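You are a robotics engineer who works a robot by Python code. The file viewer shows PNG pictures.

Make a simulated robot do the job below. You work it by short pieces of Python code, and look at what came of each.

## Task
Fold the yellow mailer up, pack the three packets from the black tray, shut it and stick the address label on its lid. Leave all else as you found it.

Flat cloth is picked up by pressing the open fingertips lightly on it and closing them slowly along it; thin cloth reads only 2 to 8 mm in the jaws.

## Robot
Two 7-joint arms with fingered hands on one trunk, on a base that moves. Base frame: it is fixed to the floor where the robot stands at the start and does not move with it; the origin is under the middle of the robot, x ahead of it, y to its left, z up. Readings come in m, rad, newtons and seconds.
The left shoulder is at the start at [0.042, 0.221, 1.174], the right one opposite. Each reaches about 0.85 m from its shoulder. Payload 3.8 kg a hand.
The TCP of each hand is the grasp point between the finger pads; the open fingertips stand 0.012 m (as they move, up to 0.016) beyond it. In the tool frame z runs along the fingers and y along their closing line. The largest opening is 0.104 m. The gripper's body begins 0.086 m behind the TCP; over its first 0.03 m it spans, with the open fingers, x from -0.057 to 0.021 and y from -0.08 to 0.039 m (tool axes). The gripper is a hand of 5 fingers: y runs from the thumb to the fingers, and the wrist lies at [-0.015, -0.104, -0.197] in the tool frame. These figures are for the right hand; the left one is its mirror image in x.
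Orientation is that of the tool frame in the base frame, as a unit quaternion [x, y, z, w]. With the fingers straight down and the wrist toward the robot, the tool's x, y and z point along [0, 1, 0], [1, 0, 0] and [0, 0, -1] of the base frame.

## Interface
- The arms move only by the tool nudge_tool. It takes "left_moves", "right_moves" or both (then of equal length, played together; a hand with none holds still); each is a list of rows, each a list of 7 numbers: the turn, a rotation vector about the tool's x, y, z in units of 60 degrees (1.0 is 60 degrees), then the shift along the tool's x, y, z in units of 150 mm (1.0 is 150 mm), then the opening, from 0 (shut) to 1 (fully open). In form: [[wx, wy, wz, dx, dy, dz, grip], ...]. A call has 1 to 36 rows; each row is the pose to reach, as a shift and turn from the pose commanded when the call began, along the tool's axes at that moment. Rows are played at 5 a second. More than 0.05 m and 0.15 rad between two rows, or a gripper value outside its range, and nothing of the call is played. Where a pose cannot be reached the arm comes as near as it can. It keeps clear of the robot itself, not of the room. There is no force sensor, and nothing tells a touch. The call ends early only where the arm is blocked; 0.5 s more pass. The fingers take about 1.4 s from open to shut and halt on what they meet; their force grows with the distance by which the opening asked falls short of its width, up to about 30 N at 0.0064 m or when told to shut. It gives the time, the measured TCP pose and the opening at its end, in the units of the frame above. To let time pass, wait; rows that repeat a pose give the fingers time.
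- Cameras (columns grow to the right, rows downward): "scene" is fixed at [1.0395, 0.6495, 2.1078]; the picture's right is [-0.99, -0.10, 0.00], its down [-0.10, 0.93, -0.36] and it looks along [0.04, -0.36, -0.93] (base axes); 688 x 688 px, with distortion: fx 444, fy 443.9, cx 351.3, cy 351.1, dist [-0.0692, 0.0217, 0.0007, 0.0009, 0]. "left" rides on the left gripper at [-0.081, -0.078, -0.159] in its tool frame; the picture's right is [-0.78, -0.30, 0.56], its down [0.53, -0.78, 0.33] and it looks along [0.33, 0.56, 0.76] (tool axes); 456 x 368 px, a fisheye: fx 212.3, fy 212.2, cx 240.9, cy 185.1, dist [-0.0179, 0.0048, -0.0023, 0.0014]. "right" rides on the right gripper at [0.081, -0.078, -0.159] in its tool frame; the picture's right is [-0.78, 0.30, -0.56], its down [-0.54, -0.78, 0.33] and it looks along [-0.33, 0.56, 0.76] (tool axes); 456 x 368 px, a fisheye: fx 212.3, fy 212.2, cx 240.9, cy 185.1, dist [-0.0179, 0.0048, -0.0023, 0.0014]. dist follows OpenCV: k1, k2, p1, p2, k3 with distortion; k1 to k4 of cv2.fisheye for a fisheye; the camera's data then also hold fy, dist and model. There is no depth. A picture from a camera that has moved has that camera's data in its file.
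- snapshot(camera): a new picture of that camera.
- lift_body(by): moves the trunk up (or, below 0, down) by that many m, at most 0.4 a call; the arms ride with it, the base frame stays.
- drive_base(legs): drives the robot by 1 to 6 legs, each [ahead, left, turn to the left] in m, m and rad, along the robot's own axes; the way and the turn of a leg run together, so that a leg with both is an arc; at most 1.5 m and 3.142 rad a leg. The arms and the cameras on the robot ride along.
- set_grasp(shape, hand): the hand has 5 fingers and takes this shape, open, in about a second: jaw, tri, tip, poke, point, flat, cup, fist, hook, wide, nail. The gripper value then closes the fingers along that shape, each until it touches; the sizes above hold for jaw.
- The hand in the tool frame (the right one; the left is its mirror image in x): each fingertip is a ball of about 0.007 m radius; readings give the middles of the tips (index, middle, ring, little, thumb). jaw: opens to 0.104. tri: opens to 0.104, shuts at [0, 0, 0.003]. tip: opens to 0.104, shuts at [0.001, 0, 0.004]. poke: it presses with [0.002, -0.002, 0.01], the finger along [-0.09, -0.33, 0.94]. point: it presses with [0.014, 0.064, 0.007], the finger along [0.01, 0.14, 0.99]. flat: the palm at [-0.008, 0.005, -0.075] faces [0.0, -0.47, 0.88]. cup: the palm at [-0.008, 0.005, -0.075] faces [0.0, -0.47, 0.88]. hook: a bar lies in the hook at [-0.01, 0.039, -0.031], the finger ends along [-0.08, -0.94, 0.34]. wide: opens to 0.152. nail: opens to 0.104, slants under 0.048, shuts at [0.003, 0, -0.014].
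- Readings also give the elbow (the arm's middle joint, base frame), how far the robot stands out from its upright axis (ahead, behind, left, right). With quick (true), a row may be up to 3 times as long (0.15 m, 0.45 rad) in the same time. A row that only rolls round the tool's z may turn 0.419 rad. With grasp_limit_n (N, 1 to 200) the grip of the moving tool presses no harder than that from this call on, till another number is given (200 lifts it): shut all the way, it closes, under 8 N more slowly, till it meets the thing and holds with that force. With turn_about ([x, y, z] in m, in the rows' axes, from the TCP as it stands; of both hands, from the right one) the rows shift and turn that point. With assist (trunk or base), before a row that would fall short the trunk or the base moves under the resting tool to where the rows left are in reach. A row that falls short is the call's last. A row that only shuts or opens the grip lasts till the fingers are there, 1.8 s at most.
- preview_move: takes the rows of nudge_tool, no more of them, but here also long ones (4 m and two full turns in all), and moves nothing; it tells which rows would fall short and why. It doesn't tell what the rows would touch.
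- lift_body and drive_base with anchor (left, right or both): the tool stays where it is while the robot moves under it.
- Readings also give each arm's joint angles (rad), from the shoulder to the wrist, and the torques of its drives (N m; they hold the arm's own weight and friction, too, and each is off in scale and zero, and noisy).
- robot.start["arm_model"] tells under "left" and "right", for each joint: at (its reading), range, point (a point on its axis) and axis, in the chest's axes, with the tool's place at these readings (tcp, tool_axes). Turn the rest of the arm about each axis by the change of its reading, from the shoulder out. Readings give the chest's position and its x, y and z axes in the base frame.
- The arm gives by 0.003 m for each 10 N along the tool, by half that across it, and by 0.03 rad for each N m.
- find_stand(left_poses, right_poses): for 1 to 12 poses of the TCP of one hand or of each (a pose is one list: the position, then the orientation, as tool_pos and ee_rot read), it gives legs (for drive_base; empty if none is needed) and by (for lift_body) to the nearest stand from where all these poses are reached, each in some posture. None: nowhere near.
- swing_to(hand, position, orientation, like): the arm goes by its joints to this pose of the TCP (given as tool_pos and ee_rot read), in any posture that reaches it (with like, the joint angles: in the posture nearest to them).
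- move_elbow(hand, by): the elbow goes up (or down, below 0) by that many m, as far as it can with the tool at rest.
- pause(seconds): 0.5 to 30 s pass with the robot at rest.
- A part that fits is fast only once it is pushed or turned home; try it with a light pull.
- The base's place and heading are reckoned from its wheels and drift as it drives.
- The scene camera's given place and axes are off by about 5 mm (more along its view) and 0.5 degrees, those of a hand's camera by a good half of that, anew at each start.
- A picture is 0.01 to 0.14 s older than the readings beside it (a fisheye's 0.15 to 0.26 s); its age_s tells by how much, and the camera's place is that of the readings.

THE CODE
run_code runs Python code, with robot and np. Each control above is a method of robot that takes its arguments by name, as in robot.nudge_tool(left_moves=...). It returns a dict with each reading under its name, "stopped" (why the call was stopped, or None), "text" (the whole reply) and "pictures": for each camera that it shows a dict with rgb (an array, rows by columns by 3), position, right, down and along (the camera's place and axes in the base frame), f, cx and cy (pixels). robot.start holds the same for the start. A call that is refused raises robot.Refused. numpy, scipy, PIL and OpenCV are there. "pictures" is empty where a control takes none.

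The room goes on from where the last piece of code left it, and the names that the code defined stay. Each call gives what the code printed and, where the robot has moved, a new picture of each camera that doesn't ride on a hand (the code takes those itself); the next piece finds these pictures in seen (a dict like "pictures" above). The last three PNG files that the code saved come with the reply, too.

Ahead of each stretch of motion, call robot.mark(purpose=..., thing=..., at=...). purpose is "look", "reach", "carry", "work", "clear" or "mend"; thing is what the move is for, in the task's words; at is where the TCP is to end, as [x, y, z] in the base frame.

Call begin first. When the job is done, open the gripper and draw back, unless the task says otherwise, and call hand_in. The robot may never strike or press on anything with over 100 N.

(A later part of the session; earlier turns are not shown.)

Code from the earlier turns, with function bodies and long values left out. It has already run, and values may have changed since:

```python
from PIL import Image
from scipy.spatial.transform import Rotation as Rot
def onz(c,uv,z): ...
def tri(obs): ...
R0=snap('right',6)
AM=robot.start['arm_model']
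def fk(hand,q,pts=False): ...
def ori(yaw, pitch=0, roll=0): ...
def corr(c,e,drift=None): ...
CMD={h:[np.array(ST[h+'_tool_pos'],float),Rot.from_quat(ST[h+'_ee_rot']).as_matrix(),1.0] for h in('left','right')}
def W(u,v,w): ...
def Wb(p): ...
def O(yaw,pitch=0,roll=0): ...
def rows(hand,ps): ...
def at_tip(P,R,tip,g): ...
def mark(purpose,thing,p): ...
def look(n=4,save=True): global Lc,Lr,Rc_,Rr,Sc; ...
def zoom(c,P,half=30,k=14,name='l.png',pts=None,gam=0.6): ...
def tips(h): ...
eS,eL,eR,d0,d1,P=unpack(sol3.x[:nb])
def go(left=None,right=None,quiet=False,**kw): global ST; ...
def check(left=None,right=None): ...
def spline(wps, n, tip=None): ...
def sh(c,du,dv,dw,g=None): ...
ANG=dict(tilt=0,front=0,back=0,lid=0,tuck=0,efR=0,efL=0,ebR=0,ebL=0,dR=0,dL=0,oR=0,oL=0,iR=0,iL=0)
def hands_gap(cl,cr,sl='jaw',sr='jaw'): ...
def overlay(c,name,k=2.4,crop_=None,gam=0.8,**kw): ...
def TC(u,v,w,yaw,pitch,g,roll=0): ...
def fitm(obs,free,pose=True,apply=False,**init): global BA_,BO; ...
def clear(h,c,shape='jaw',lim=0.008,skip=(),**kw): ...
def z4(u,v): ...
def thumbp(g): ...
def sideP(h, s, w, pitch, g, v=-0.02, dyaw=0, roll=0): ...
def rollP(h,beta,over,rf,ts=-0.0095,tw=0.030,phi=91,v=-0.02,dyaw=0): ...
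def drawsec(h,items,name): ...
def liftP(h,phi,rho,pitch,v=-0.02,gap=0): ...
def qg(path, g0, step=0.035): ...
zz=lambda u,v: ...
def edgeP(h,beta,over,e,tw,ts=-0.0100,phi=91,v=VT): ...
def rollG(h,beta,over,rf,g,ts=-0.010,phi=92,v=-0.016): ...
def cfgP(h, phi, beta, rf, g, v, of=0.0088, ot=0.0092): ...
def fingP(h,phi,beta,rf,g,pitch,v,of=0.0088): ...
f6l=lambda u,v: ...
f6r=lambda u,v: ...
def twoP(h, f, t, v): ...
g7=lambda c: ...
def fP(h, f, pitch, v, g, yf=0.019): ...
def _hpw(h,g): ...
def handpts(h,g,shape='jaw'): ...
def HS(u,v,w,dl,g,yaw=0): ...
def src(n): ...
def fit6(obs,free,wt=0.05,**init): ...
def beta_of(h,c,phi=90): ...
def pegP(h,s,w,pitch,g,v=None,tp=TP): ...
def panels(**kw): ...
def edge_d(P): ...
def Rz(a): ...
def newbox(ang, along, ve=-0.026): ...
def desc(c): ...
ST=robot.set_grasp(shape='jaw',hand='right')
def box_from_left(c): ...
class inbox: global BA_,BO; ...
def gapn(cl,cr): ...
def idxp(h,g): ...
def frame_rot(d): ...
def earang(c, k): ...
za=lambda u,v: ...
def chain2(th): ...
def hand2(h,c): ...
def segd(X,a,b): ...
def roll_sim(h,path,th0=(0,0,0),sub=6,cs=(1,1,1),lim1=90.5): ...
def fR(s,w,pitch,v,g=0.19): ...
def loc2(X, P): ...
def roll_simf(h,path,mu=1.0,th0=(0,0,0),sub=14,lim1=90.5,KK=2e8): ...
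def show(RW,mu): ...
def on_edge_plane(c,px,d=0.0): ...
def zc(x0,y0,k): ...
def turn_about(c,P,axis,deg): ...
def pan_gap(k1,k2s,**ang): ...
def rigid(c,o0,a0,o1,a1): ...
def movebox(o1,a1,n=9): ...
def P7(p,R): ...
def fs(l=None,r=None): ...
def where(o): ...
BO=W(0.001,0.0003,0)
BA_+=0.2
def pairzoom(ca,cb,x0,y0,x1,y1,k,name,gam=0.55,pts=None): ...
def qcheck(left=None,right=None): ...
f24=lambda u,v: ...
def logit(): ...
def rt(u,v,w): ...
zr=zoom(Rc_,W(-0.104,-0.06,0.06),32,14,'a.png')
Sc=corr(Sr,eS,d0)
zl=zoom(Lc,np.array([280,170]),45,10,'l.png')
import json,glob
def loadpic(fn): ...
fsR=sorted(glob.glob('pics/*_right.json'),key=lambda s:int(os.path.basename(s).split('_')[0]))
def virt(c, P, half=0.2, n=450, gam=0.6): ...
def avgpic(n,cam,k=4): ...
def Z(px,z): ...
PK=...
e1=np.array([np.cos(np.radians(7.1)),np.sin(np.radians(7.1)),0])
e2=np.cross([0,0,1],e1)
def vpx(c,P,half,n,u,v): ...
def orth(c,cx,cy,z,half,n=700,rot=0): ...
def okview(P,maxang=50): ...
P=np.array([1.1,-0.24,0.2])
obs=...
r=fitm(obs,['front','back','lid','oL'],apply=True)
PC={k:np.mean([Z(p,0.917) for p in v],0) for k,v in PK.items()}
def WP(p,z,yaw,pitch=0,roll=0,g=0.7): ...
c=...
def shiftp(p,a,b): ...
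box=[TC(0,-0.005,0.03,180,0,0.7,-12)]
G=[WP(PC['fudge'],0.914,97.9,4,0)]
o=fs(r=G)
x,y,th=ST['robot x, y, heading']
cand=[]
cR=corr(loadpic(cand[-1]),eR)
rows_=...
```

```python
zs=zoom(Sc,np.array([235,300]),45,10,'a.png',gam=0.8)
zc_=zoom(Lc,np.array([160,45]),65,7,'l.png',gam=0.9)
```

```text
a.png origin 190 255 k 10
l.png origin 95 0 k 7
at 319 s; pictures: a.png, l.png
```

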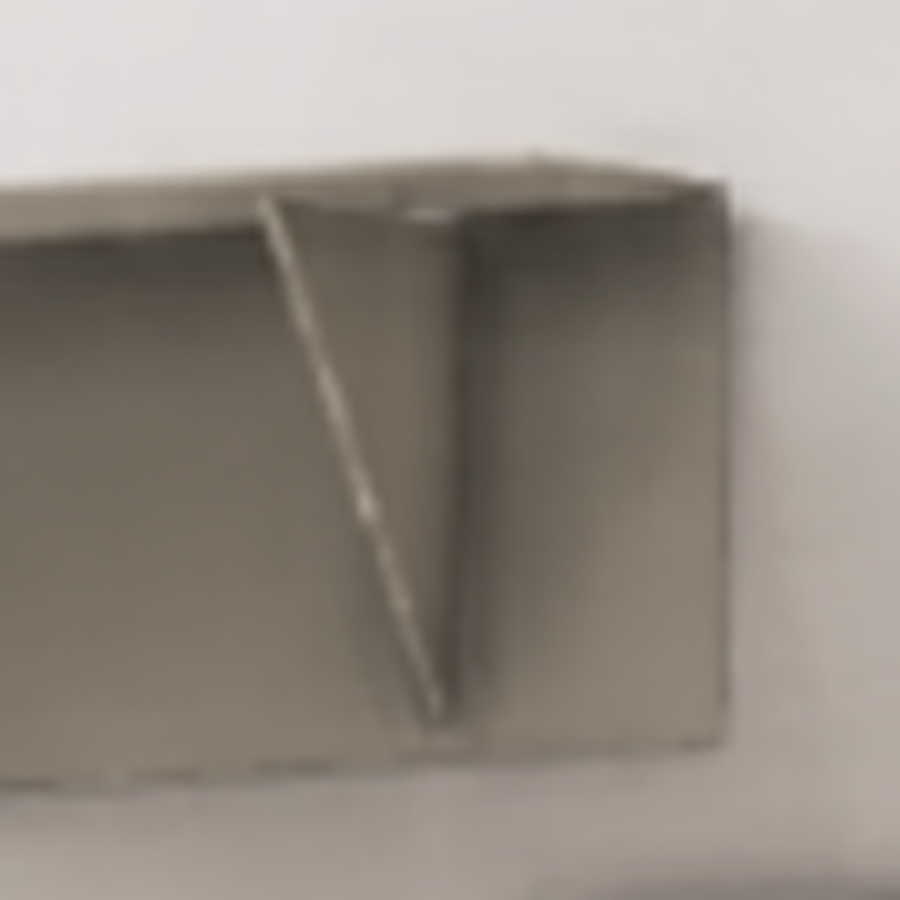

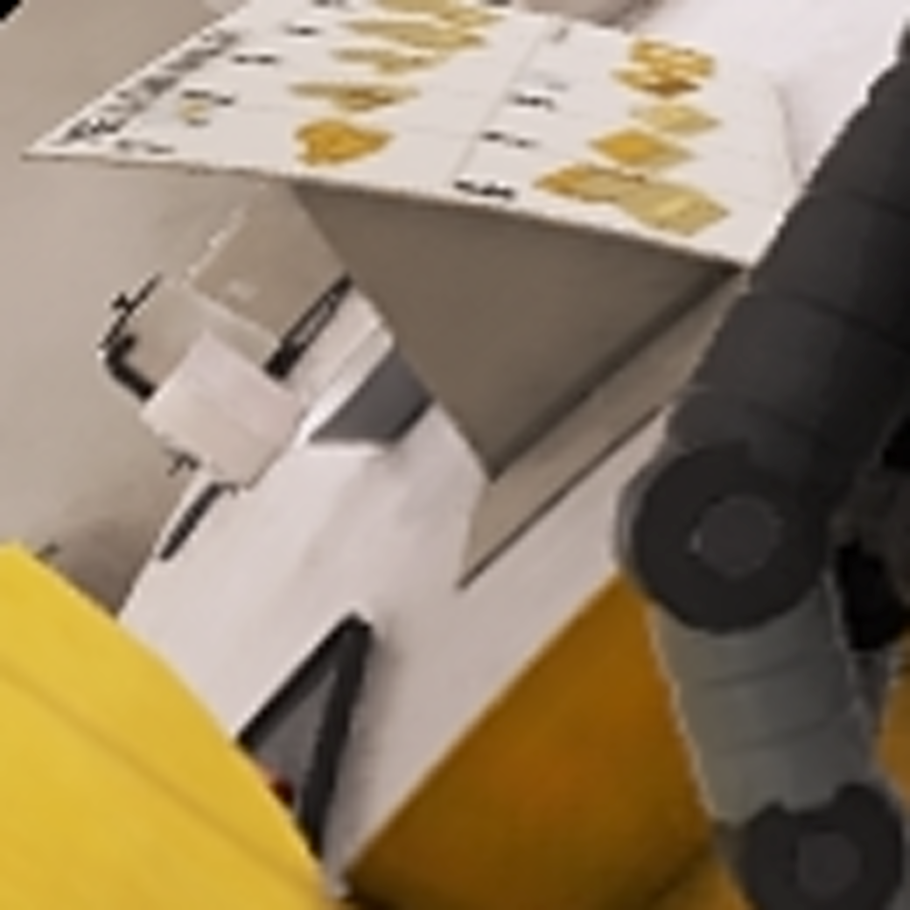

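```python
CARD={}
for nm,a,b in[('top',(535,157),(22,152)),('foot',(728,186),(750,266)),('back',(728,745),(460,585))]:
    q=tri([(Sc,zs(*a)),(Lc,zc_(*b))]);CARD[nm]=q[0];print(nm,q,'along %.3f edge %.3f'%(q[0]@e1,edge_d(q[0][:2])))
print(np.ravel(onz(Sc,zs(728,186),0.902)),np.ravel(onz(Sc,zs(728,745),0.902)))
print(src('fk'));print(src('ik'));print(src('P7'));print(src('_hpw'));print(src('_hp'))
print(robot.start['arm_model']['right'])
```

```text
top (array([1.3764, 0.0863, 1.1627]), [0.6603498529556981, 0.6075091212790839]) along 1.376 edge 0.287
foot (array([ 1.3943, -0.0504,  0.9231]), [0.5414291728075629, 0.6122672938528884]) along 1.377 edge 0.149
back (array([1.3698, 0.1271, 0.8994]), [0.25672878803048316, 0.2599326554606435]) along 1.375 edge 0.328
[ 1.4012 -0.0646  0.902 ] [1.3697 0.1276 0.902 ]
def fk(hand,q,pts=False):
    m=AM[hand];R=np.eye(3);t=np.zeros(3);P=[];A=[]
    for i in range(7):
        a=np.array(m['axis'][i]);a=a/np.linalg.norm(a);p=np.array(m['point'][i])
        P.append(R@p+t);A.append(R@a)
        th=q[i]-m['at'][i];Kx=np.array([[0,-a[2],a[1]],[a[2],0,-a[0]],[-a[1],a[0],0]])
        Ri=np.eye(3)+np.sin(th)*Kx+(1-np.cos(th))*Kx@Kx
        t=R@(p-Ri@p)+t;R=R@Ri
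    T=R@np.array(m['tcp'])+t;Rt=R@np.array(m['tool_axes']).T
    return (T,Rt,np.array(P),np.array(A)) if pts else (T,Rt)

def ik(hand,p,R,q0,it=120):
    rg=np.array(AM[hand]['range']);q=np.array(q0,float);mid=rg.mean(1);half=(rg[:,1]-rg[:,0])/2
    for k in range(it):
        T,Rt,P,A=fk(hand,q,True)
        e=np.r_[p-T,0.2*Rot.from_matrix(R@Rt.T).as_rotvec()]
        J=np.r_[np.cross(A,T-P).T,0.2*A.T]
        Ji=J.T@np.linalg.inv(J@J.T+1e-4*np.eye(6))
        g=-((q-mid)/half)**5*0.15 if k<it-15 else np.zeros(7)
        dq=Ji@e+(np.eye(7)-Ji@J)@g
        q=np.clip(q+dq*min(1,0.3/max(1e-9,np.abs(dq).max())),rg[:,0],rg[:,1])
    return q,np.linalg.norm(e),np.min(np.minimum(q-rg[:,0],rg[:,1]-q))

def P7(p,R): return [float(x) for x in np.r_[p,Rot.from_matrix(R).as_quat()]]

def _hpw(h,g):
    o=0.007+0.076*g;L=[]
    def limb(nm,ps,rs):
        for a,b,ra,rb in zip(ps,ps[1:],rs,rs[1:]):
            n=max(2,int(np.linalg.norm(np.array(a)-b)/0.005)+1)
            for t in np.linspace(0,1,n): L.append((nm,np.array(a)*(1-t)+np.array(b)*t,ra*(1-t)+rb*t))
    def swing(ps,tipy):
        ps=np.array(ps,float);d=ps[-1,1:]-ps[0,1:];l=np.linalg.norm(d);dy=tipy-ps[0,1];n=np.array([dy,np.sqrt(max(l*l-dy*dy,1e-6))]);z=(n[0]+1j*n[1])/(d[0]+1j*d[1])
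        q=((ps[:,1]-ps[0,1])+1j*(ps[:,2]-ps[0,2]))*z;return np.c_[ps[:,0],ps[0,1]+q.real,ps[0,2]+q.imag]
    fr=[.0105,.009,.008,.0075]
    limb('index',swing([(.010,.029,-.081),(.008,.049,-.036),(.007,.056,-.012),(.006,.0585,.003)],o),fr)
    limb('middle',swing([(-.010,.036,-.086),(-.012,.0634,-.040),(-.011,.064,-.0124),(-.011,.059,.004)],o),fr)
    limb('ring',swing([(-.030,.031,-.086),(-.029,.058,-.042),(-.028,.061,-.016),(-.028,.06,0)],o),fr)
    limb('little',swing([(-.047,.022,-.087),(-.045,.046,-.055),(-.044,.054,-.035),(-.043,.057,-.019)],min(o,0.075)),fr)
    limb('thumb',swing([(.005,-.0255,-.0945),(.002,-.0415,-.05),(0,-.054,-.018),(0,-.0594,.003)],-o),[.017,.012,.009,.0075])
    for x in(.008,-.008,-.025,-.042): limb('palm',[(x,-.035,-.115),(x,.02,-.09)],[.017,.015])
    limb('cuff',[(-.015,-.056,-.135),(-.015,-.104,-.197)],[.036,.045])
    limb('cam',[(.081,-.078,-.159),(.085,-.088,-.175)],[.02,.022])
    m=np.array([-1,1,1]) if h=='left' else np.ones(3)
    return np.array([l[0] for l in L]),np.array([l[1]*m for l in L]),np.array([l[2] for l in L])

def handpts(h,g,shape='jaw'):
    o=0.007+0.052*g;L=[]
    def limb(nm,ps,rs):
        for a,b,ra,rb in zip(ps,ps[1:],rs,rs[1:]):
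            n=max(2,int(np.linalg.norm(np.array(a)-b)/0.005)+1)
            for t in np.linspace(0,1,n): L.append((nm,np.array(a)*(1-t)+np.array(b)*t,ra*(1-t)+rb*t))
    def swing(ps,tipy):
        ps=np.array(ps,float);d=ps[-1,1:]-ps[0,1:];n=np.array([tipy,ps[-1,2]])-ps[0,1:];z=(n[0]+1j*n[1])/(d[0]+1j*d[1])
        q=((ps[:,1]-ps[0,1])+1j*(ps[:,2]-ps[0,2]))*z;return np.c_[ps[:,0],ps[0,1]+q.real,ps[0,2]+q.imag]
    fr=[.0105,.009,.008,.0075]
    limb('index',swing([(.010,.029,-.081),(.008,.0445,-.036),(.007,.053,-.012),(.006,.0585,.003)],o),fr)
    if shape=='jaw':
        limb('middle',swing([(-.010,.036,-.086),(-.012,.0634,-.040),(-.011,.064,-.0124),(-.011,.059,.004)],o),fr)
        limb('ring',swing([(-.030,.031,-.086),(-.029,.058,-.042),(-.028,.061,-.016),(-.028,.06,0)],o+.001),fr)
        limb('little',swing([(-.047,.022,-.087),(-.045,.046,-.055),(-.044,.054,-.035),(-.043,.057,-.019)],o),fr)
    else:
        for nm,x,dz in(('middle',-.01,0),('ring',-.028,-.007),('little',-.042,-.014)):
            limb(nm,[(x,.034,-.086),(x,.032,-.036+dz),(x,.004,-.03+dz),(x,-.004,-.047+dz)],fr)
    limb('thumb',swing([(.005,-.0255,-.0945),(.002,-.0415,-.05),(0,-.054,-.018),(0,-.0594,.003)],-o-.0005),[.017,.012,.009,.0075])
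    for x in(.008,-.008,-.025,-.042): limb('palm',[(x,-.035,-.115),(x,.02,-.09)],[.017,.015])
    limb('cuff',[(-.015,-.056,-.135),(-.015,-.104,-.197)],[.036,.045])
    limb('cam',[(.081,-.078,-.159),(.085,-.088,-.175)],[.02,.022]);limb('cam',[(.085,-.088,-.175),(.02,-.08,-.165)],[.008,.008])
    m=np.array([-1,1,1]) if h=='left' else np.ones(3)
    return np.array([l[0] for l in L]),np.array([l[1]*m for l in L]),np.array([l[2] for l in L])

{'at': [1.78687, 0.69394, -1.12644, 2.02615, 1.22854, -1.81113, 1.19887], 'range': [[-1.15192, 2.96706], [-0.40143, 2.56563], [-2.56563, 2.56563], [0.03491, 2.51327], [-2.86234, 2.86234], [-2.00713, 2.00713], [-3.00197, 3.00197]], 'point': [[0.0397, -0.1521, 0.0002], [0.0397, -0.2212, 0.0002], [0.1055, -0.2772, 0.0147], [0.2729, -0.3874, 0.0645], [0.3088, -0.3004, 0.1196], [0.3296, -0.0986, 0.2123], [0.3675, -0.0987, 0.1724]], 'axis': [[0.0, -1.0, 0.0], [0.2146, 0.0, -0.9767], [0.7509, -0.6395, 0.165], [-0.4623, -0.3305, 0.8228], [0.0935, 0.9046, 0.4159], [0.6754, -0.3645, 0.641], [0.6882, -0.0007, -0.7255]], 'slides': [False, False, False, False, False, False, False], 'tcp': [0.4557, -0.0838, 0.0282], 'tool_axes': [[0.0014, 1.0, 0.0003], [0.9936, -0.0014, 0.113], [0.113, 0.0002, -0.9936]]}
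at 319 s; pictures: none, as the robot has not moved
```

```python
ANG.update(oR=88.5,oL=89)
print(desc(CMD['right']),desc(CMD['left']))
gR=0.5
for yaw,pitch,roll in[(170,30,0),(150,30,0),(135,35,0),(120,35,0)]:
    R=O(yaw,pitch,roll);mid=np.array([-0.0025,0.007+0.052*gR,0.0035])
    c=at_tip(W(0.1025,-0.02,0.072),R,mid,gR)
    print(yaw,pitch,clear('right',c,lim=0.012))
p=spline([CMD['right'],sh(CMD['right'],0.03,-0.005,0.02),sh(c,0,0,0.025)],None)
o=robot.preview_move(right_moves=rows('right',p));print({k:v for k,v in o.items() if k!='text'}.keys());print(o['text'])
```

```text
(array([-0.0938, -0.0857,  0.0664]), 'yaw 104 pitch 44 g 0.64') (array([-0.105, -0.003,  0.016]), 'yaw -3 pitch 0 g 0.25')
170 30 ['index-efR(in) 4', 'middle-efR(in) 10', 'index-oR(in) 4', 'middle-oR(in) 1', 'ring-oR(in) 4', 'index-sR(out) 0', 'middle-sR(out) -1', 'ring-sR(out) 3', 'index-iR(out) 0', 'middle-iR(in) -1', 'ring-iR(in) 4']
150 30 ['index-efR(in) 6', 'middle-efR(out) 10', 'index-oR(in) 6', 'middle-oR(in) 0', 'ring-oR(out) 5', 'index-sR(out) 1', 'middle-sR(out) -1', 'ring-sR(out) 5', 'index-iR(out) 1', 'middle-iR(in) 0', 'ring-iR(in) 9']
135 35 ['index-efR(in) 7', 'middle-efR(out) 10', 'index-oR(in) 7', 'middle-oR(in) -0', 'ring-oR(out) 8', 'index-sR(out) 2', 'middle-sR(out) -1', 'ring-sR(out) 8', 'index-iR(out) 2', 'middle-iR(in) 1']
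120 35 ['index-efR(in) 8', 'middle-efR(out) 9', 'index-oR(in) 8', 'middle-oR(in) -0', 'ring-oR(out) 11', 'thumb-oR(out) 11', 'index-sR(out) 3', 'middle-sR(out) -0', 'ring-sR(out) 11', 'index-iR(out) 3', 'middle-iR(in) 2']
dict_keys(['stopped', 'every row is in reach', 'right fingertips at the last pose, as now bent (base frame)', 'pictures'])
every row is in reach
right fingertips at the last pose, as now bent (base frame): [[1.116, -0.088, 0.998], [1.124, -0.072, 1.0], [1.136, -0.06, 1.004], [1.149, -0.053, 1.015], [1.17, -0.122, 0.955]]
at 319 s; pictures: scene
```

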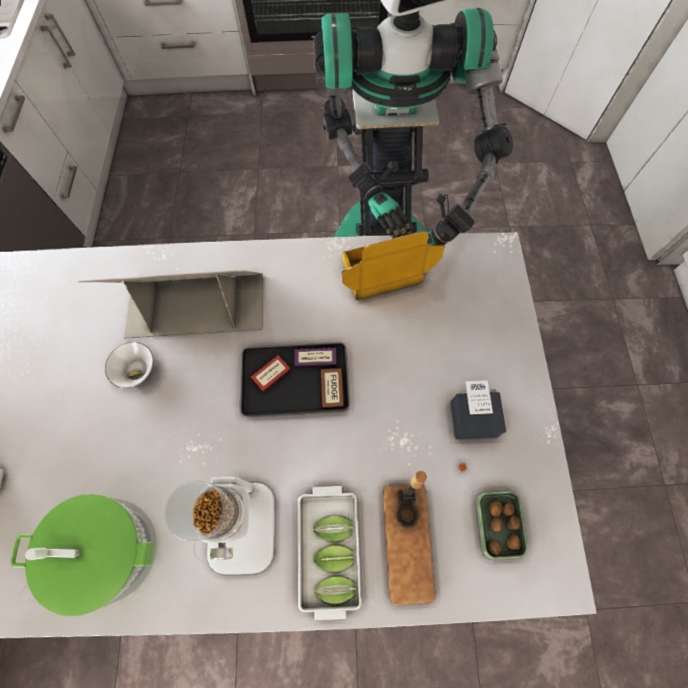

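```python
gR=0.45;mid=np.array([-0.0025,0.007+0.052*gR,0.0035]);R=O(178,22,0)
pre=at_tip(W(0.1035,-0.016,0.086),R,mid,gR)
wps=[CMD['right'],TC(-0.03,-0.075,0.088,122,38,0.66,9),TC(0.06,-0.045,0.096,152,29,0.52,4),pre]
p=spline(wps,None)
for c in p: print(desc(c),hands_gap(CMD['left'],c),clear('right',c,lim=0.008))
if check(right=p+[sh(pre,0,0,-0.025)]):
    mark('reach','yellow mailer',pre[0]);go(right=p);look(6)
    tp=tips('right');print(np.round(Wb(tp),4).tolist(),ST['right_elbow'])
    line=np.array([t-[0,0,d] for t in tp[:2] for d in(0,0.007,0.014,0.021)])
    zr=zoom(Rc_,W(0.104,-0.04,0.068),40,11,'r.png',pts=line)
    zl=zoom(Lc,W(0.104,-0.02,0.05),40,11,'l.png',pts=line)
    overlay(Rc_,'a.png')
```

```text
(array([-0.0809, -0.0842,  0.0718]), 'yaw 107 pitch 43 g 0.65') index-middle 16 []
(array([-0.058 , -0.0807,  0.0807]), 'yaw 114 pitch 41 g 0.66') index-middle 17 []
(array([-0.0358, -0.0764,  0.087 ]), 'yaw 120 pitch 39 g 0.66') index-index 24 []
(array([-0.0145, -0.0709,  0.0901]), 'yaw 127 pitch 37 g 0.65') index-index 34 []
(array([ 0.0061, -0.0643,  0.0927]), 'yaw 134 pitch 35 g 0.62') index-index 47 []
(array([ 0.0263, -0.0571,  0.0946]), 'yaw 140 pitch 33 g 0.58') index-index 62 ['thumb-front(out) 2']
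(array([ 0.0463, -0.0498,  0.0958]), 'yaw 147 pitch 31 g 0.54') middle-index 78 ['thumb-front(in) 3']
(array([ 0.0663, -0.0429,  0.0958]), 'yaw 154 pitch 28 g 0.51') middle-index 94 []
(array([ 0.0861, -0.036 ,  0.0932]), 'yaw 161 pitch 27 g 0.49') middle-index 111 ['thumb-efR(out) 7', 'thumb-oR(out) 4', 'thumb-sR(out) 4', 'thumb-iR(in) 7']
(array([ 0.1057, -0.0292,  0.088 ]), 'yaw 168 pitch 25 g 0.47') middle-middle 127 []
(array([ 0.1252, -0.0223,  0.081 ]), 'yaw 175 pitch 23 g 0.46') middle-middle 143 []
(array([ 0.1329, -0.0195,  0.0779]), 'yaw 178 pitch 22 g 0.45') middle-middle 150 []
PREVIEW: ['right hand would fall short: row 11, 12, 13 (row 11: the arm is stretched; short by 0.015 m and 0.087 rad; the last pose is in reach with the trunk moved by -0.1 m; with assist the robot looks for a place from which the rows are in reach)']
at 319 s; pictures: scene
```

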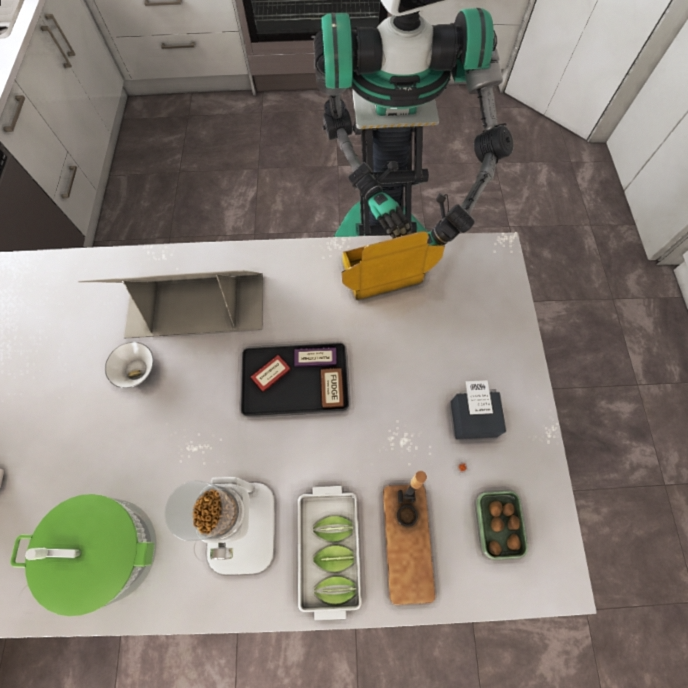

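```python
gR=0.5;mid=np.array([-0.011,0.007+0.052*gR,0.004]);R=O(140,28,0)
pre=at_tip(W(0.1032,-0.018,0.086),R,mid,gR)
wps=[CMD['right'],TC(-0.02,-0.085,0.10,116,38,0.66,9),TC(0.07,-0.065,0.105,130,32,0.56,4),pre]
p=spline(wps,None)
bad=[(desc(c),clear('right',c,lim=0.008)) for c in p if clear('right',c,lim=0.008)];print(len(p),bad,min(gapn(CMD['left'],c) for c in p))
if check(right=p+[sh(pre,0,0,-0.03)]) and not bad:
    mark('reach','yellow mailer',pre[0]);go(right=p);look(6)
    tp=tips('right');print(np.round(Wb(tp),4).tolist(),ST['right_elbow'])
    line=np.array([t-[0,0,d] for t in tp[1:2] for d in(0,0.007,0.014,0.021)])
    zr=zoom(Rc_,W(0.104,-0.04,0.068),40,11,'r.png',pts=line)
    zl=zoom(Lc,W(0.104,-0.02,0.05),40,11,'l.png',pts=line)
    overlay(Rc_,'a.png')
```

```text
7 [] 19.0
t 320.6
left box [-0.1048 -0.0032  0.0164] err [ 0.0001 -0.0002  0.0004] rot [ 0.0017  0.0011 -0.0029] w 0.0247 q [1.004, 0.225, -0.853, 1.073, 1.271, -1.257, -0.892] tq [15.95, -1.31, 5.59, 5.1, 0.68, 0.35, 0.0]
right box [ 0.1202 -0.0474  0.0764] err [ 0.0003 -0.001   0.0024] rot [-0.0024  0.0017  0.0035] w 0.0517 q [0.555, 0.539, -0.08, 1.33, -1.59, 1.316, 1.997] tq [14.99, 4.49, 3.92, 5.84, 0.98, -0.41, -0.03]
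[[0.0925, -0.0323, 0.0887], [0.1029, -0.0196, 0.0888], [0.1147, -0.0064, 0.0924], [0.1279, 0.0014, 0.1052], [0.1426, -0.0668, 0.0582]] [1.3496, -0.4667, 1.0433]
r.png origin 187 172 k 11
l.png origin 148 47 k 11
at 321 s; pictures: scene, r.png, l.png, a.png
```

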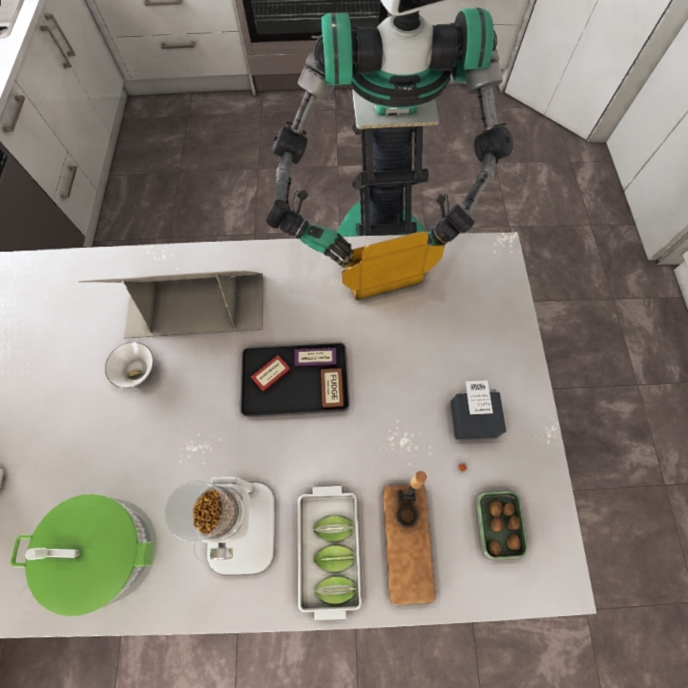

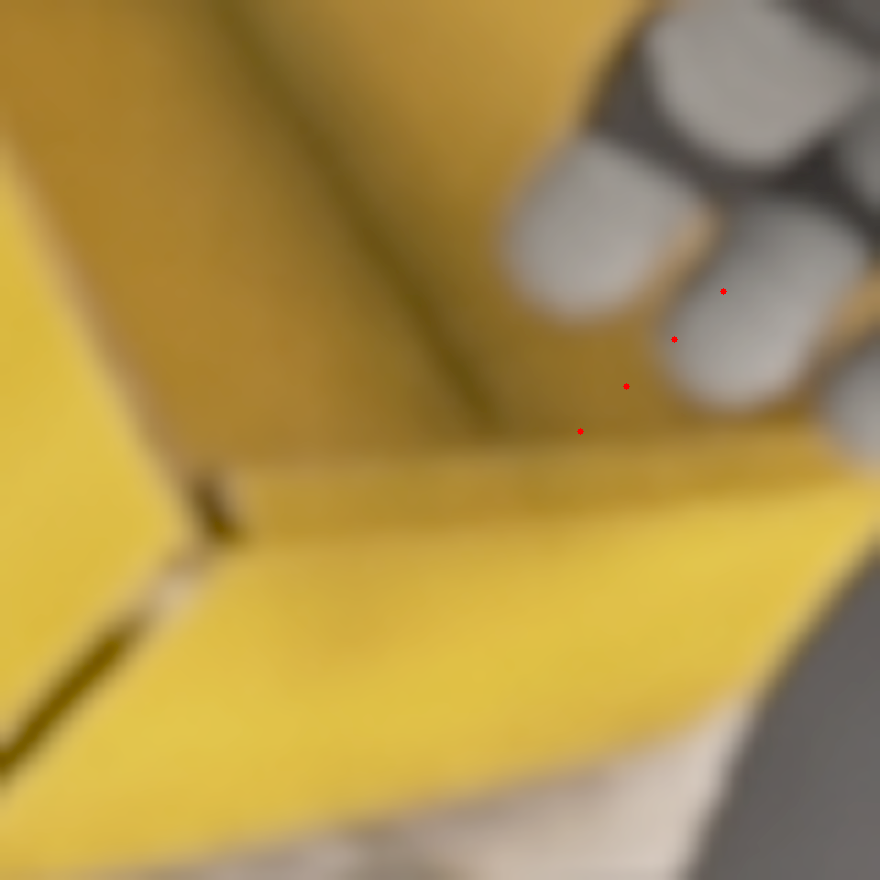

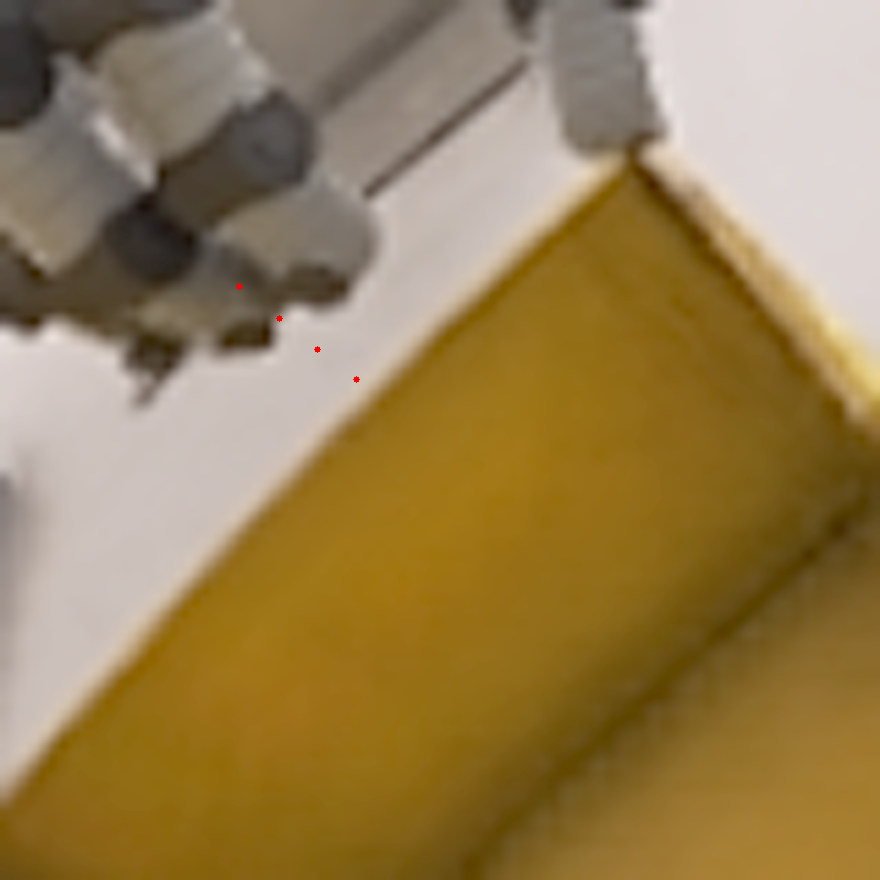

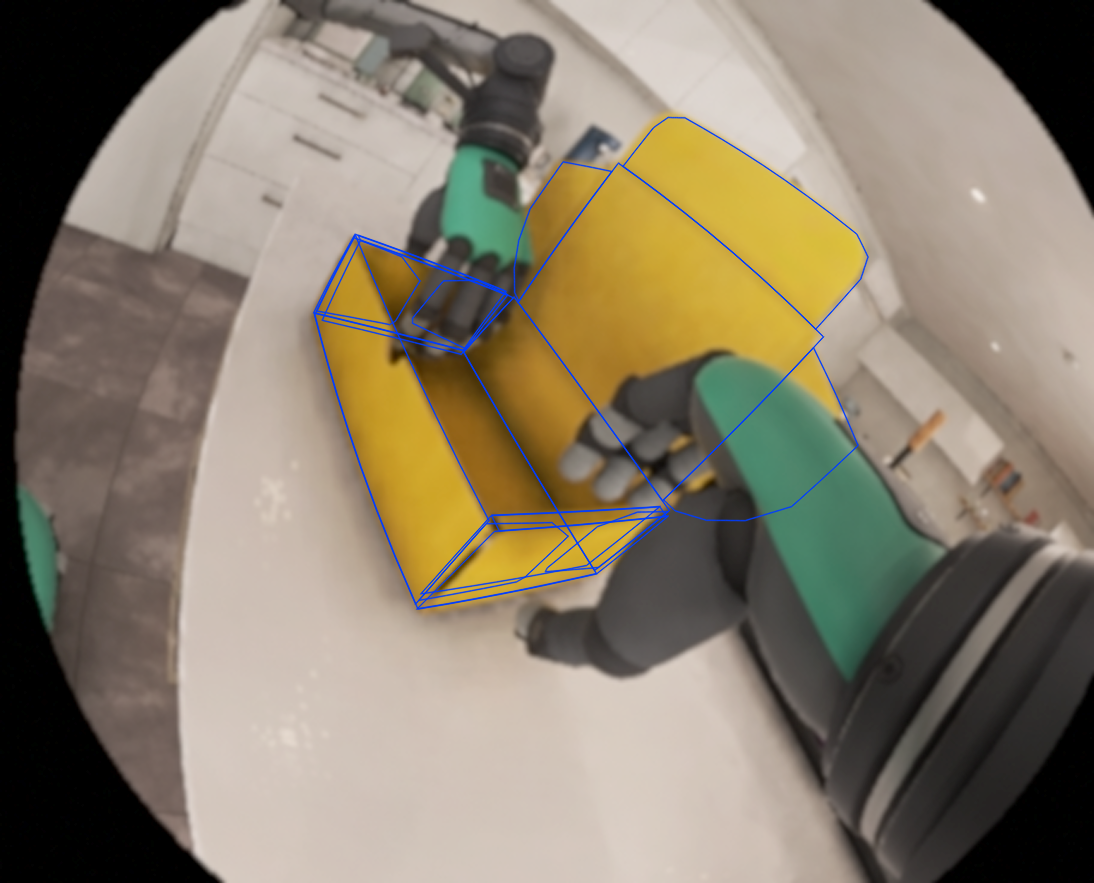

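```python
L1=Lc;R1=Rc_;c0=CMD['right']
pr=[sh(c0,0.0012,0,-0.007),sh(c0,0.0015,0,-0.014),sh(c0,0.0015,0,-0.020),sh(c0,0.0015,0,-0.025),sh(c0,0.0015,0,-0.029)]
mark('work','yellow mailer',pr[-1][0]);go(right=pr);print(np.round(Wb(tips('right')),4).tolist())
look(6,False)
pairzoom(L1,Lc,150,50,230,130,9,'l.png')
pairzoom(R1,Rc_,190,175,270,255,9,'r.png')
```

```text
t 322.0
left box [-0.1064 -0.0058  0.018 ] err [-0.0015 -0.0028  0.002 ] rot [ 0.0055 -0.0012 -0.0029] w 0.0247 q [1.002, 0.223, -0.853, 1.072, 1.271, -1.257, -0.892] tq [15.74, -1.01, 5.47, 5.6, 0.57, 0.45, 0.01]
right box [ 0.1222 -0.0465  0.0584] err [ 0.0008 -0.0002  0.0134] rot [0.0298 0.0168 0.0013] w 0.0541 q [0.532, 0.524, -0.072, 1.281, -1.564, 1.29, 1.911] tq [4.01, 3.55, -1.1, 0.35, -2.42, 0.2, -0.18]
[[0.0946, -0.0318, 0.0716], [0.1045, -0.0165, 0.0738], [0.117, -0.0061, 0.0758], [0.1304, 0.0012, 0.0887], [0.1442, -0.0654, 0.0392]]
at 322 s; pictures: scene, l.png, r.png
```

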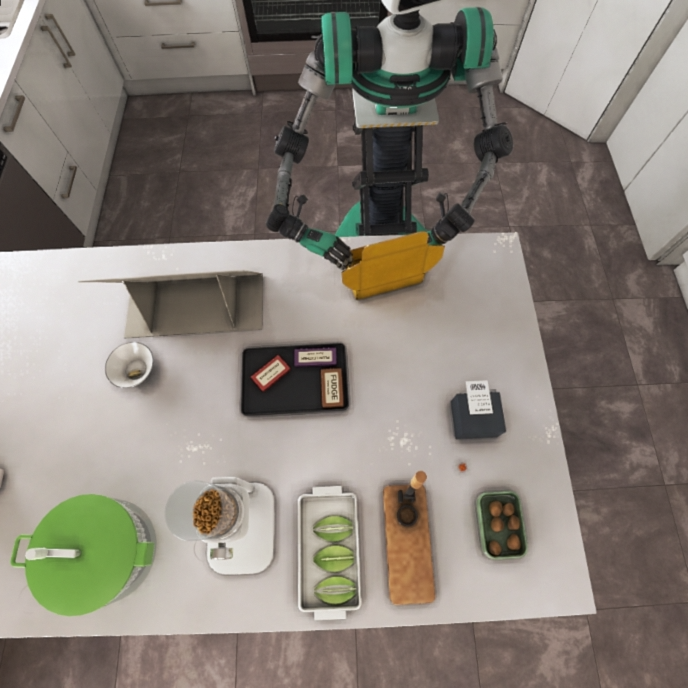

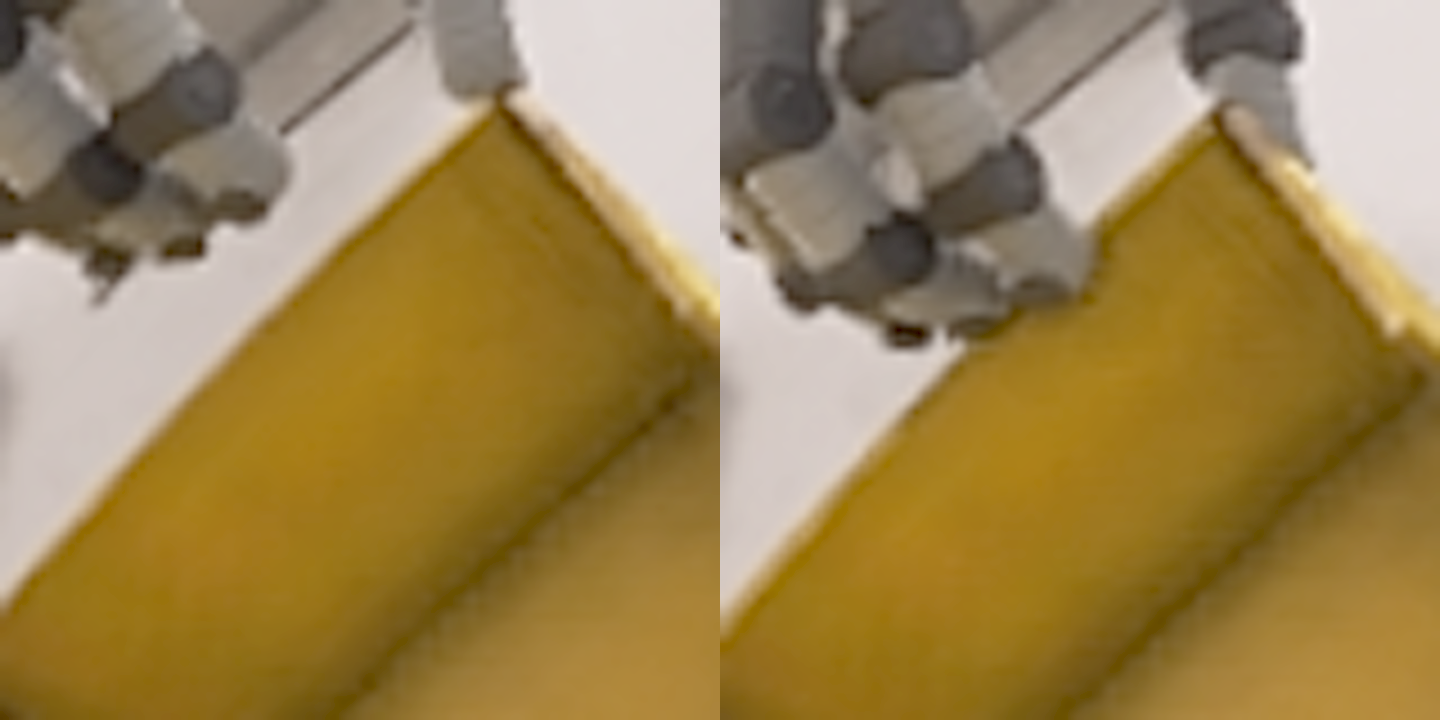

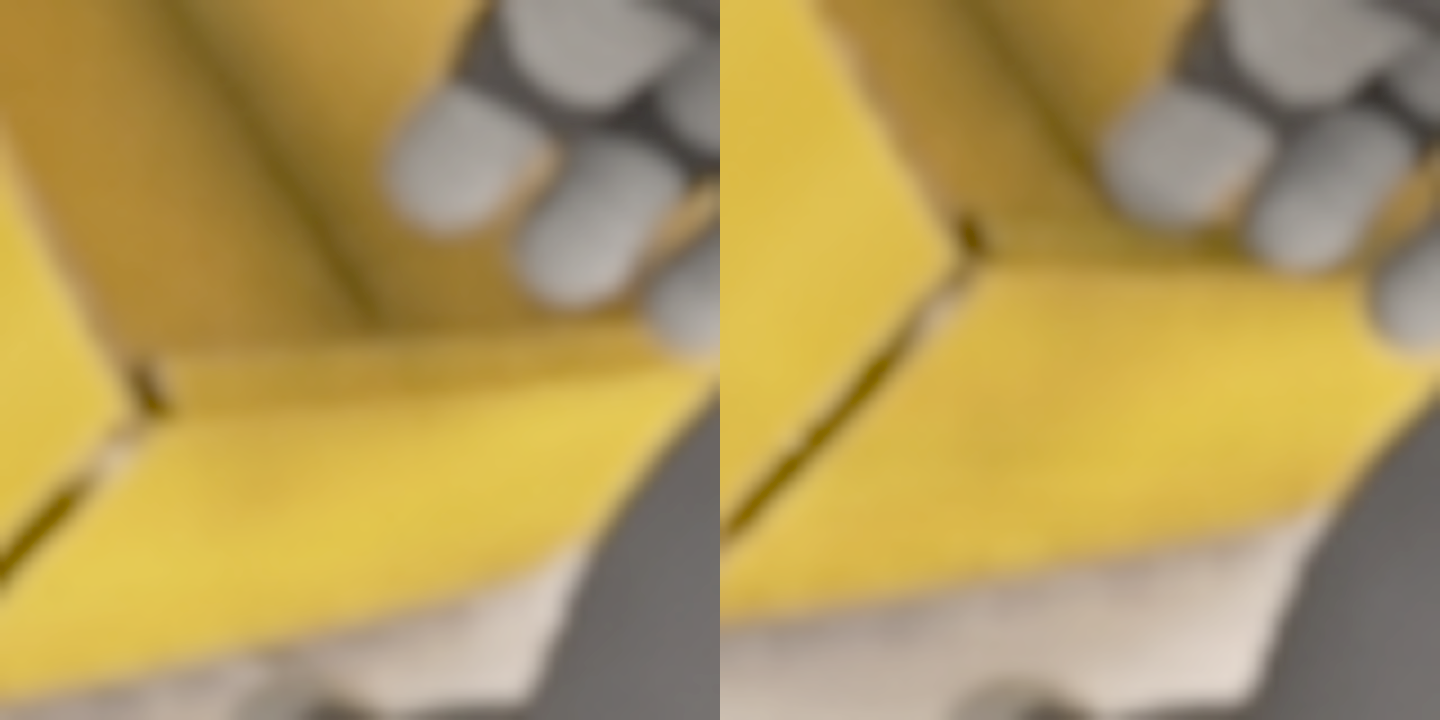

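```python
def chest(st=None):
    st=st or ST;return np.array(st['chest position']),np.array(st['chest axes']).T
def track(h,path,q0,ch,wts=None,wr=0.2,sub=4):
    cp,cR=ch;q=np.array(q0,float);out=[];rg=np.array(AM[h]['range']);Wi=np.diag(1/np.array(wts if wts is not None else np.ones(7),float))
    for c in path:
        p=cR.T@(c[0]-cp);R=cR.T@c[1]
        for k in range(40):
            T,Rt,P,A=fk(h,q,True);e=np.r_[p-T,wr*Rot.from_matrix(R@Rt.T).as_rotvec()]
            if np.linalg.norm(e)<1e-5: break
            J=np.r_[np.cross(A,T-P).T,wr*A.T];dq=Wi@J.T@np.linalg.solve(J@Wi@J.T+1e-5*np.eye(6),e)
            q=np.clip(q+dq*min(1,0.1/np.abs(dq).max()),rg[:,0],rg[:,1])
        T,Rt,P,A=fk(h,q,True);out.append((q.copy(),cp+P@cR.T,np.linalg.norm(e)))
    return out
o=track('right',p,[-0.154,-0.012,-0.25,2.075,-2.674,0.529,2.857],chest())
print(np.round(o[-1][0],3),o[-1][1][3],'actual [0.555,0.539,-0.08,1.33,-1.59,1.316,1.997] [1.3496,-0.4667,1.0433]')
print(ST['left_elbow'],ST['right_elbow'],ST['stands out'],chest())
```

```text
[ 0.564  0.58  -0.143  1.317 -1.536  1.268  1.99 ] [ 1.3596 -0.4689  1.0489] actual [0.555,0.539,-0.08,1.33,-1.59,1.316,1.997] [1.3496,-0.4667,1.0433]
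[0.7094, -0.4702, 1.098] [1.3463, -0.4716, 1.0348] [0.626, 0.37, 0.344, 0.466] (array([ 1.0178, -0.7155,  1.2503]), array([[-0.164 , -0.9864, -0.0079],
       [ 0.9853, -0.1642,  0.0462],
       [-0.0469, -0.0002,  0.9989]]))
at 322 s; pictures: none, as the robot has not moved
```

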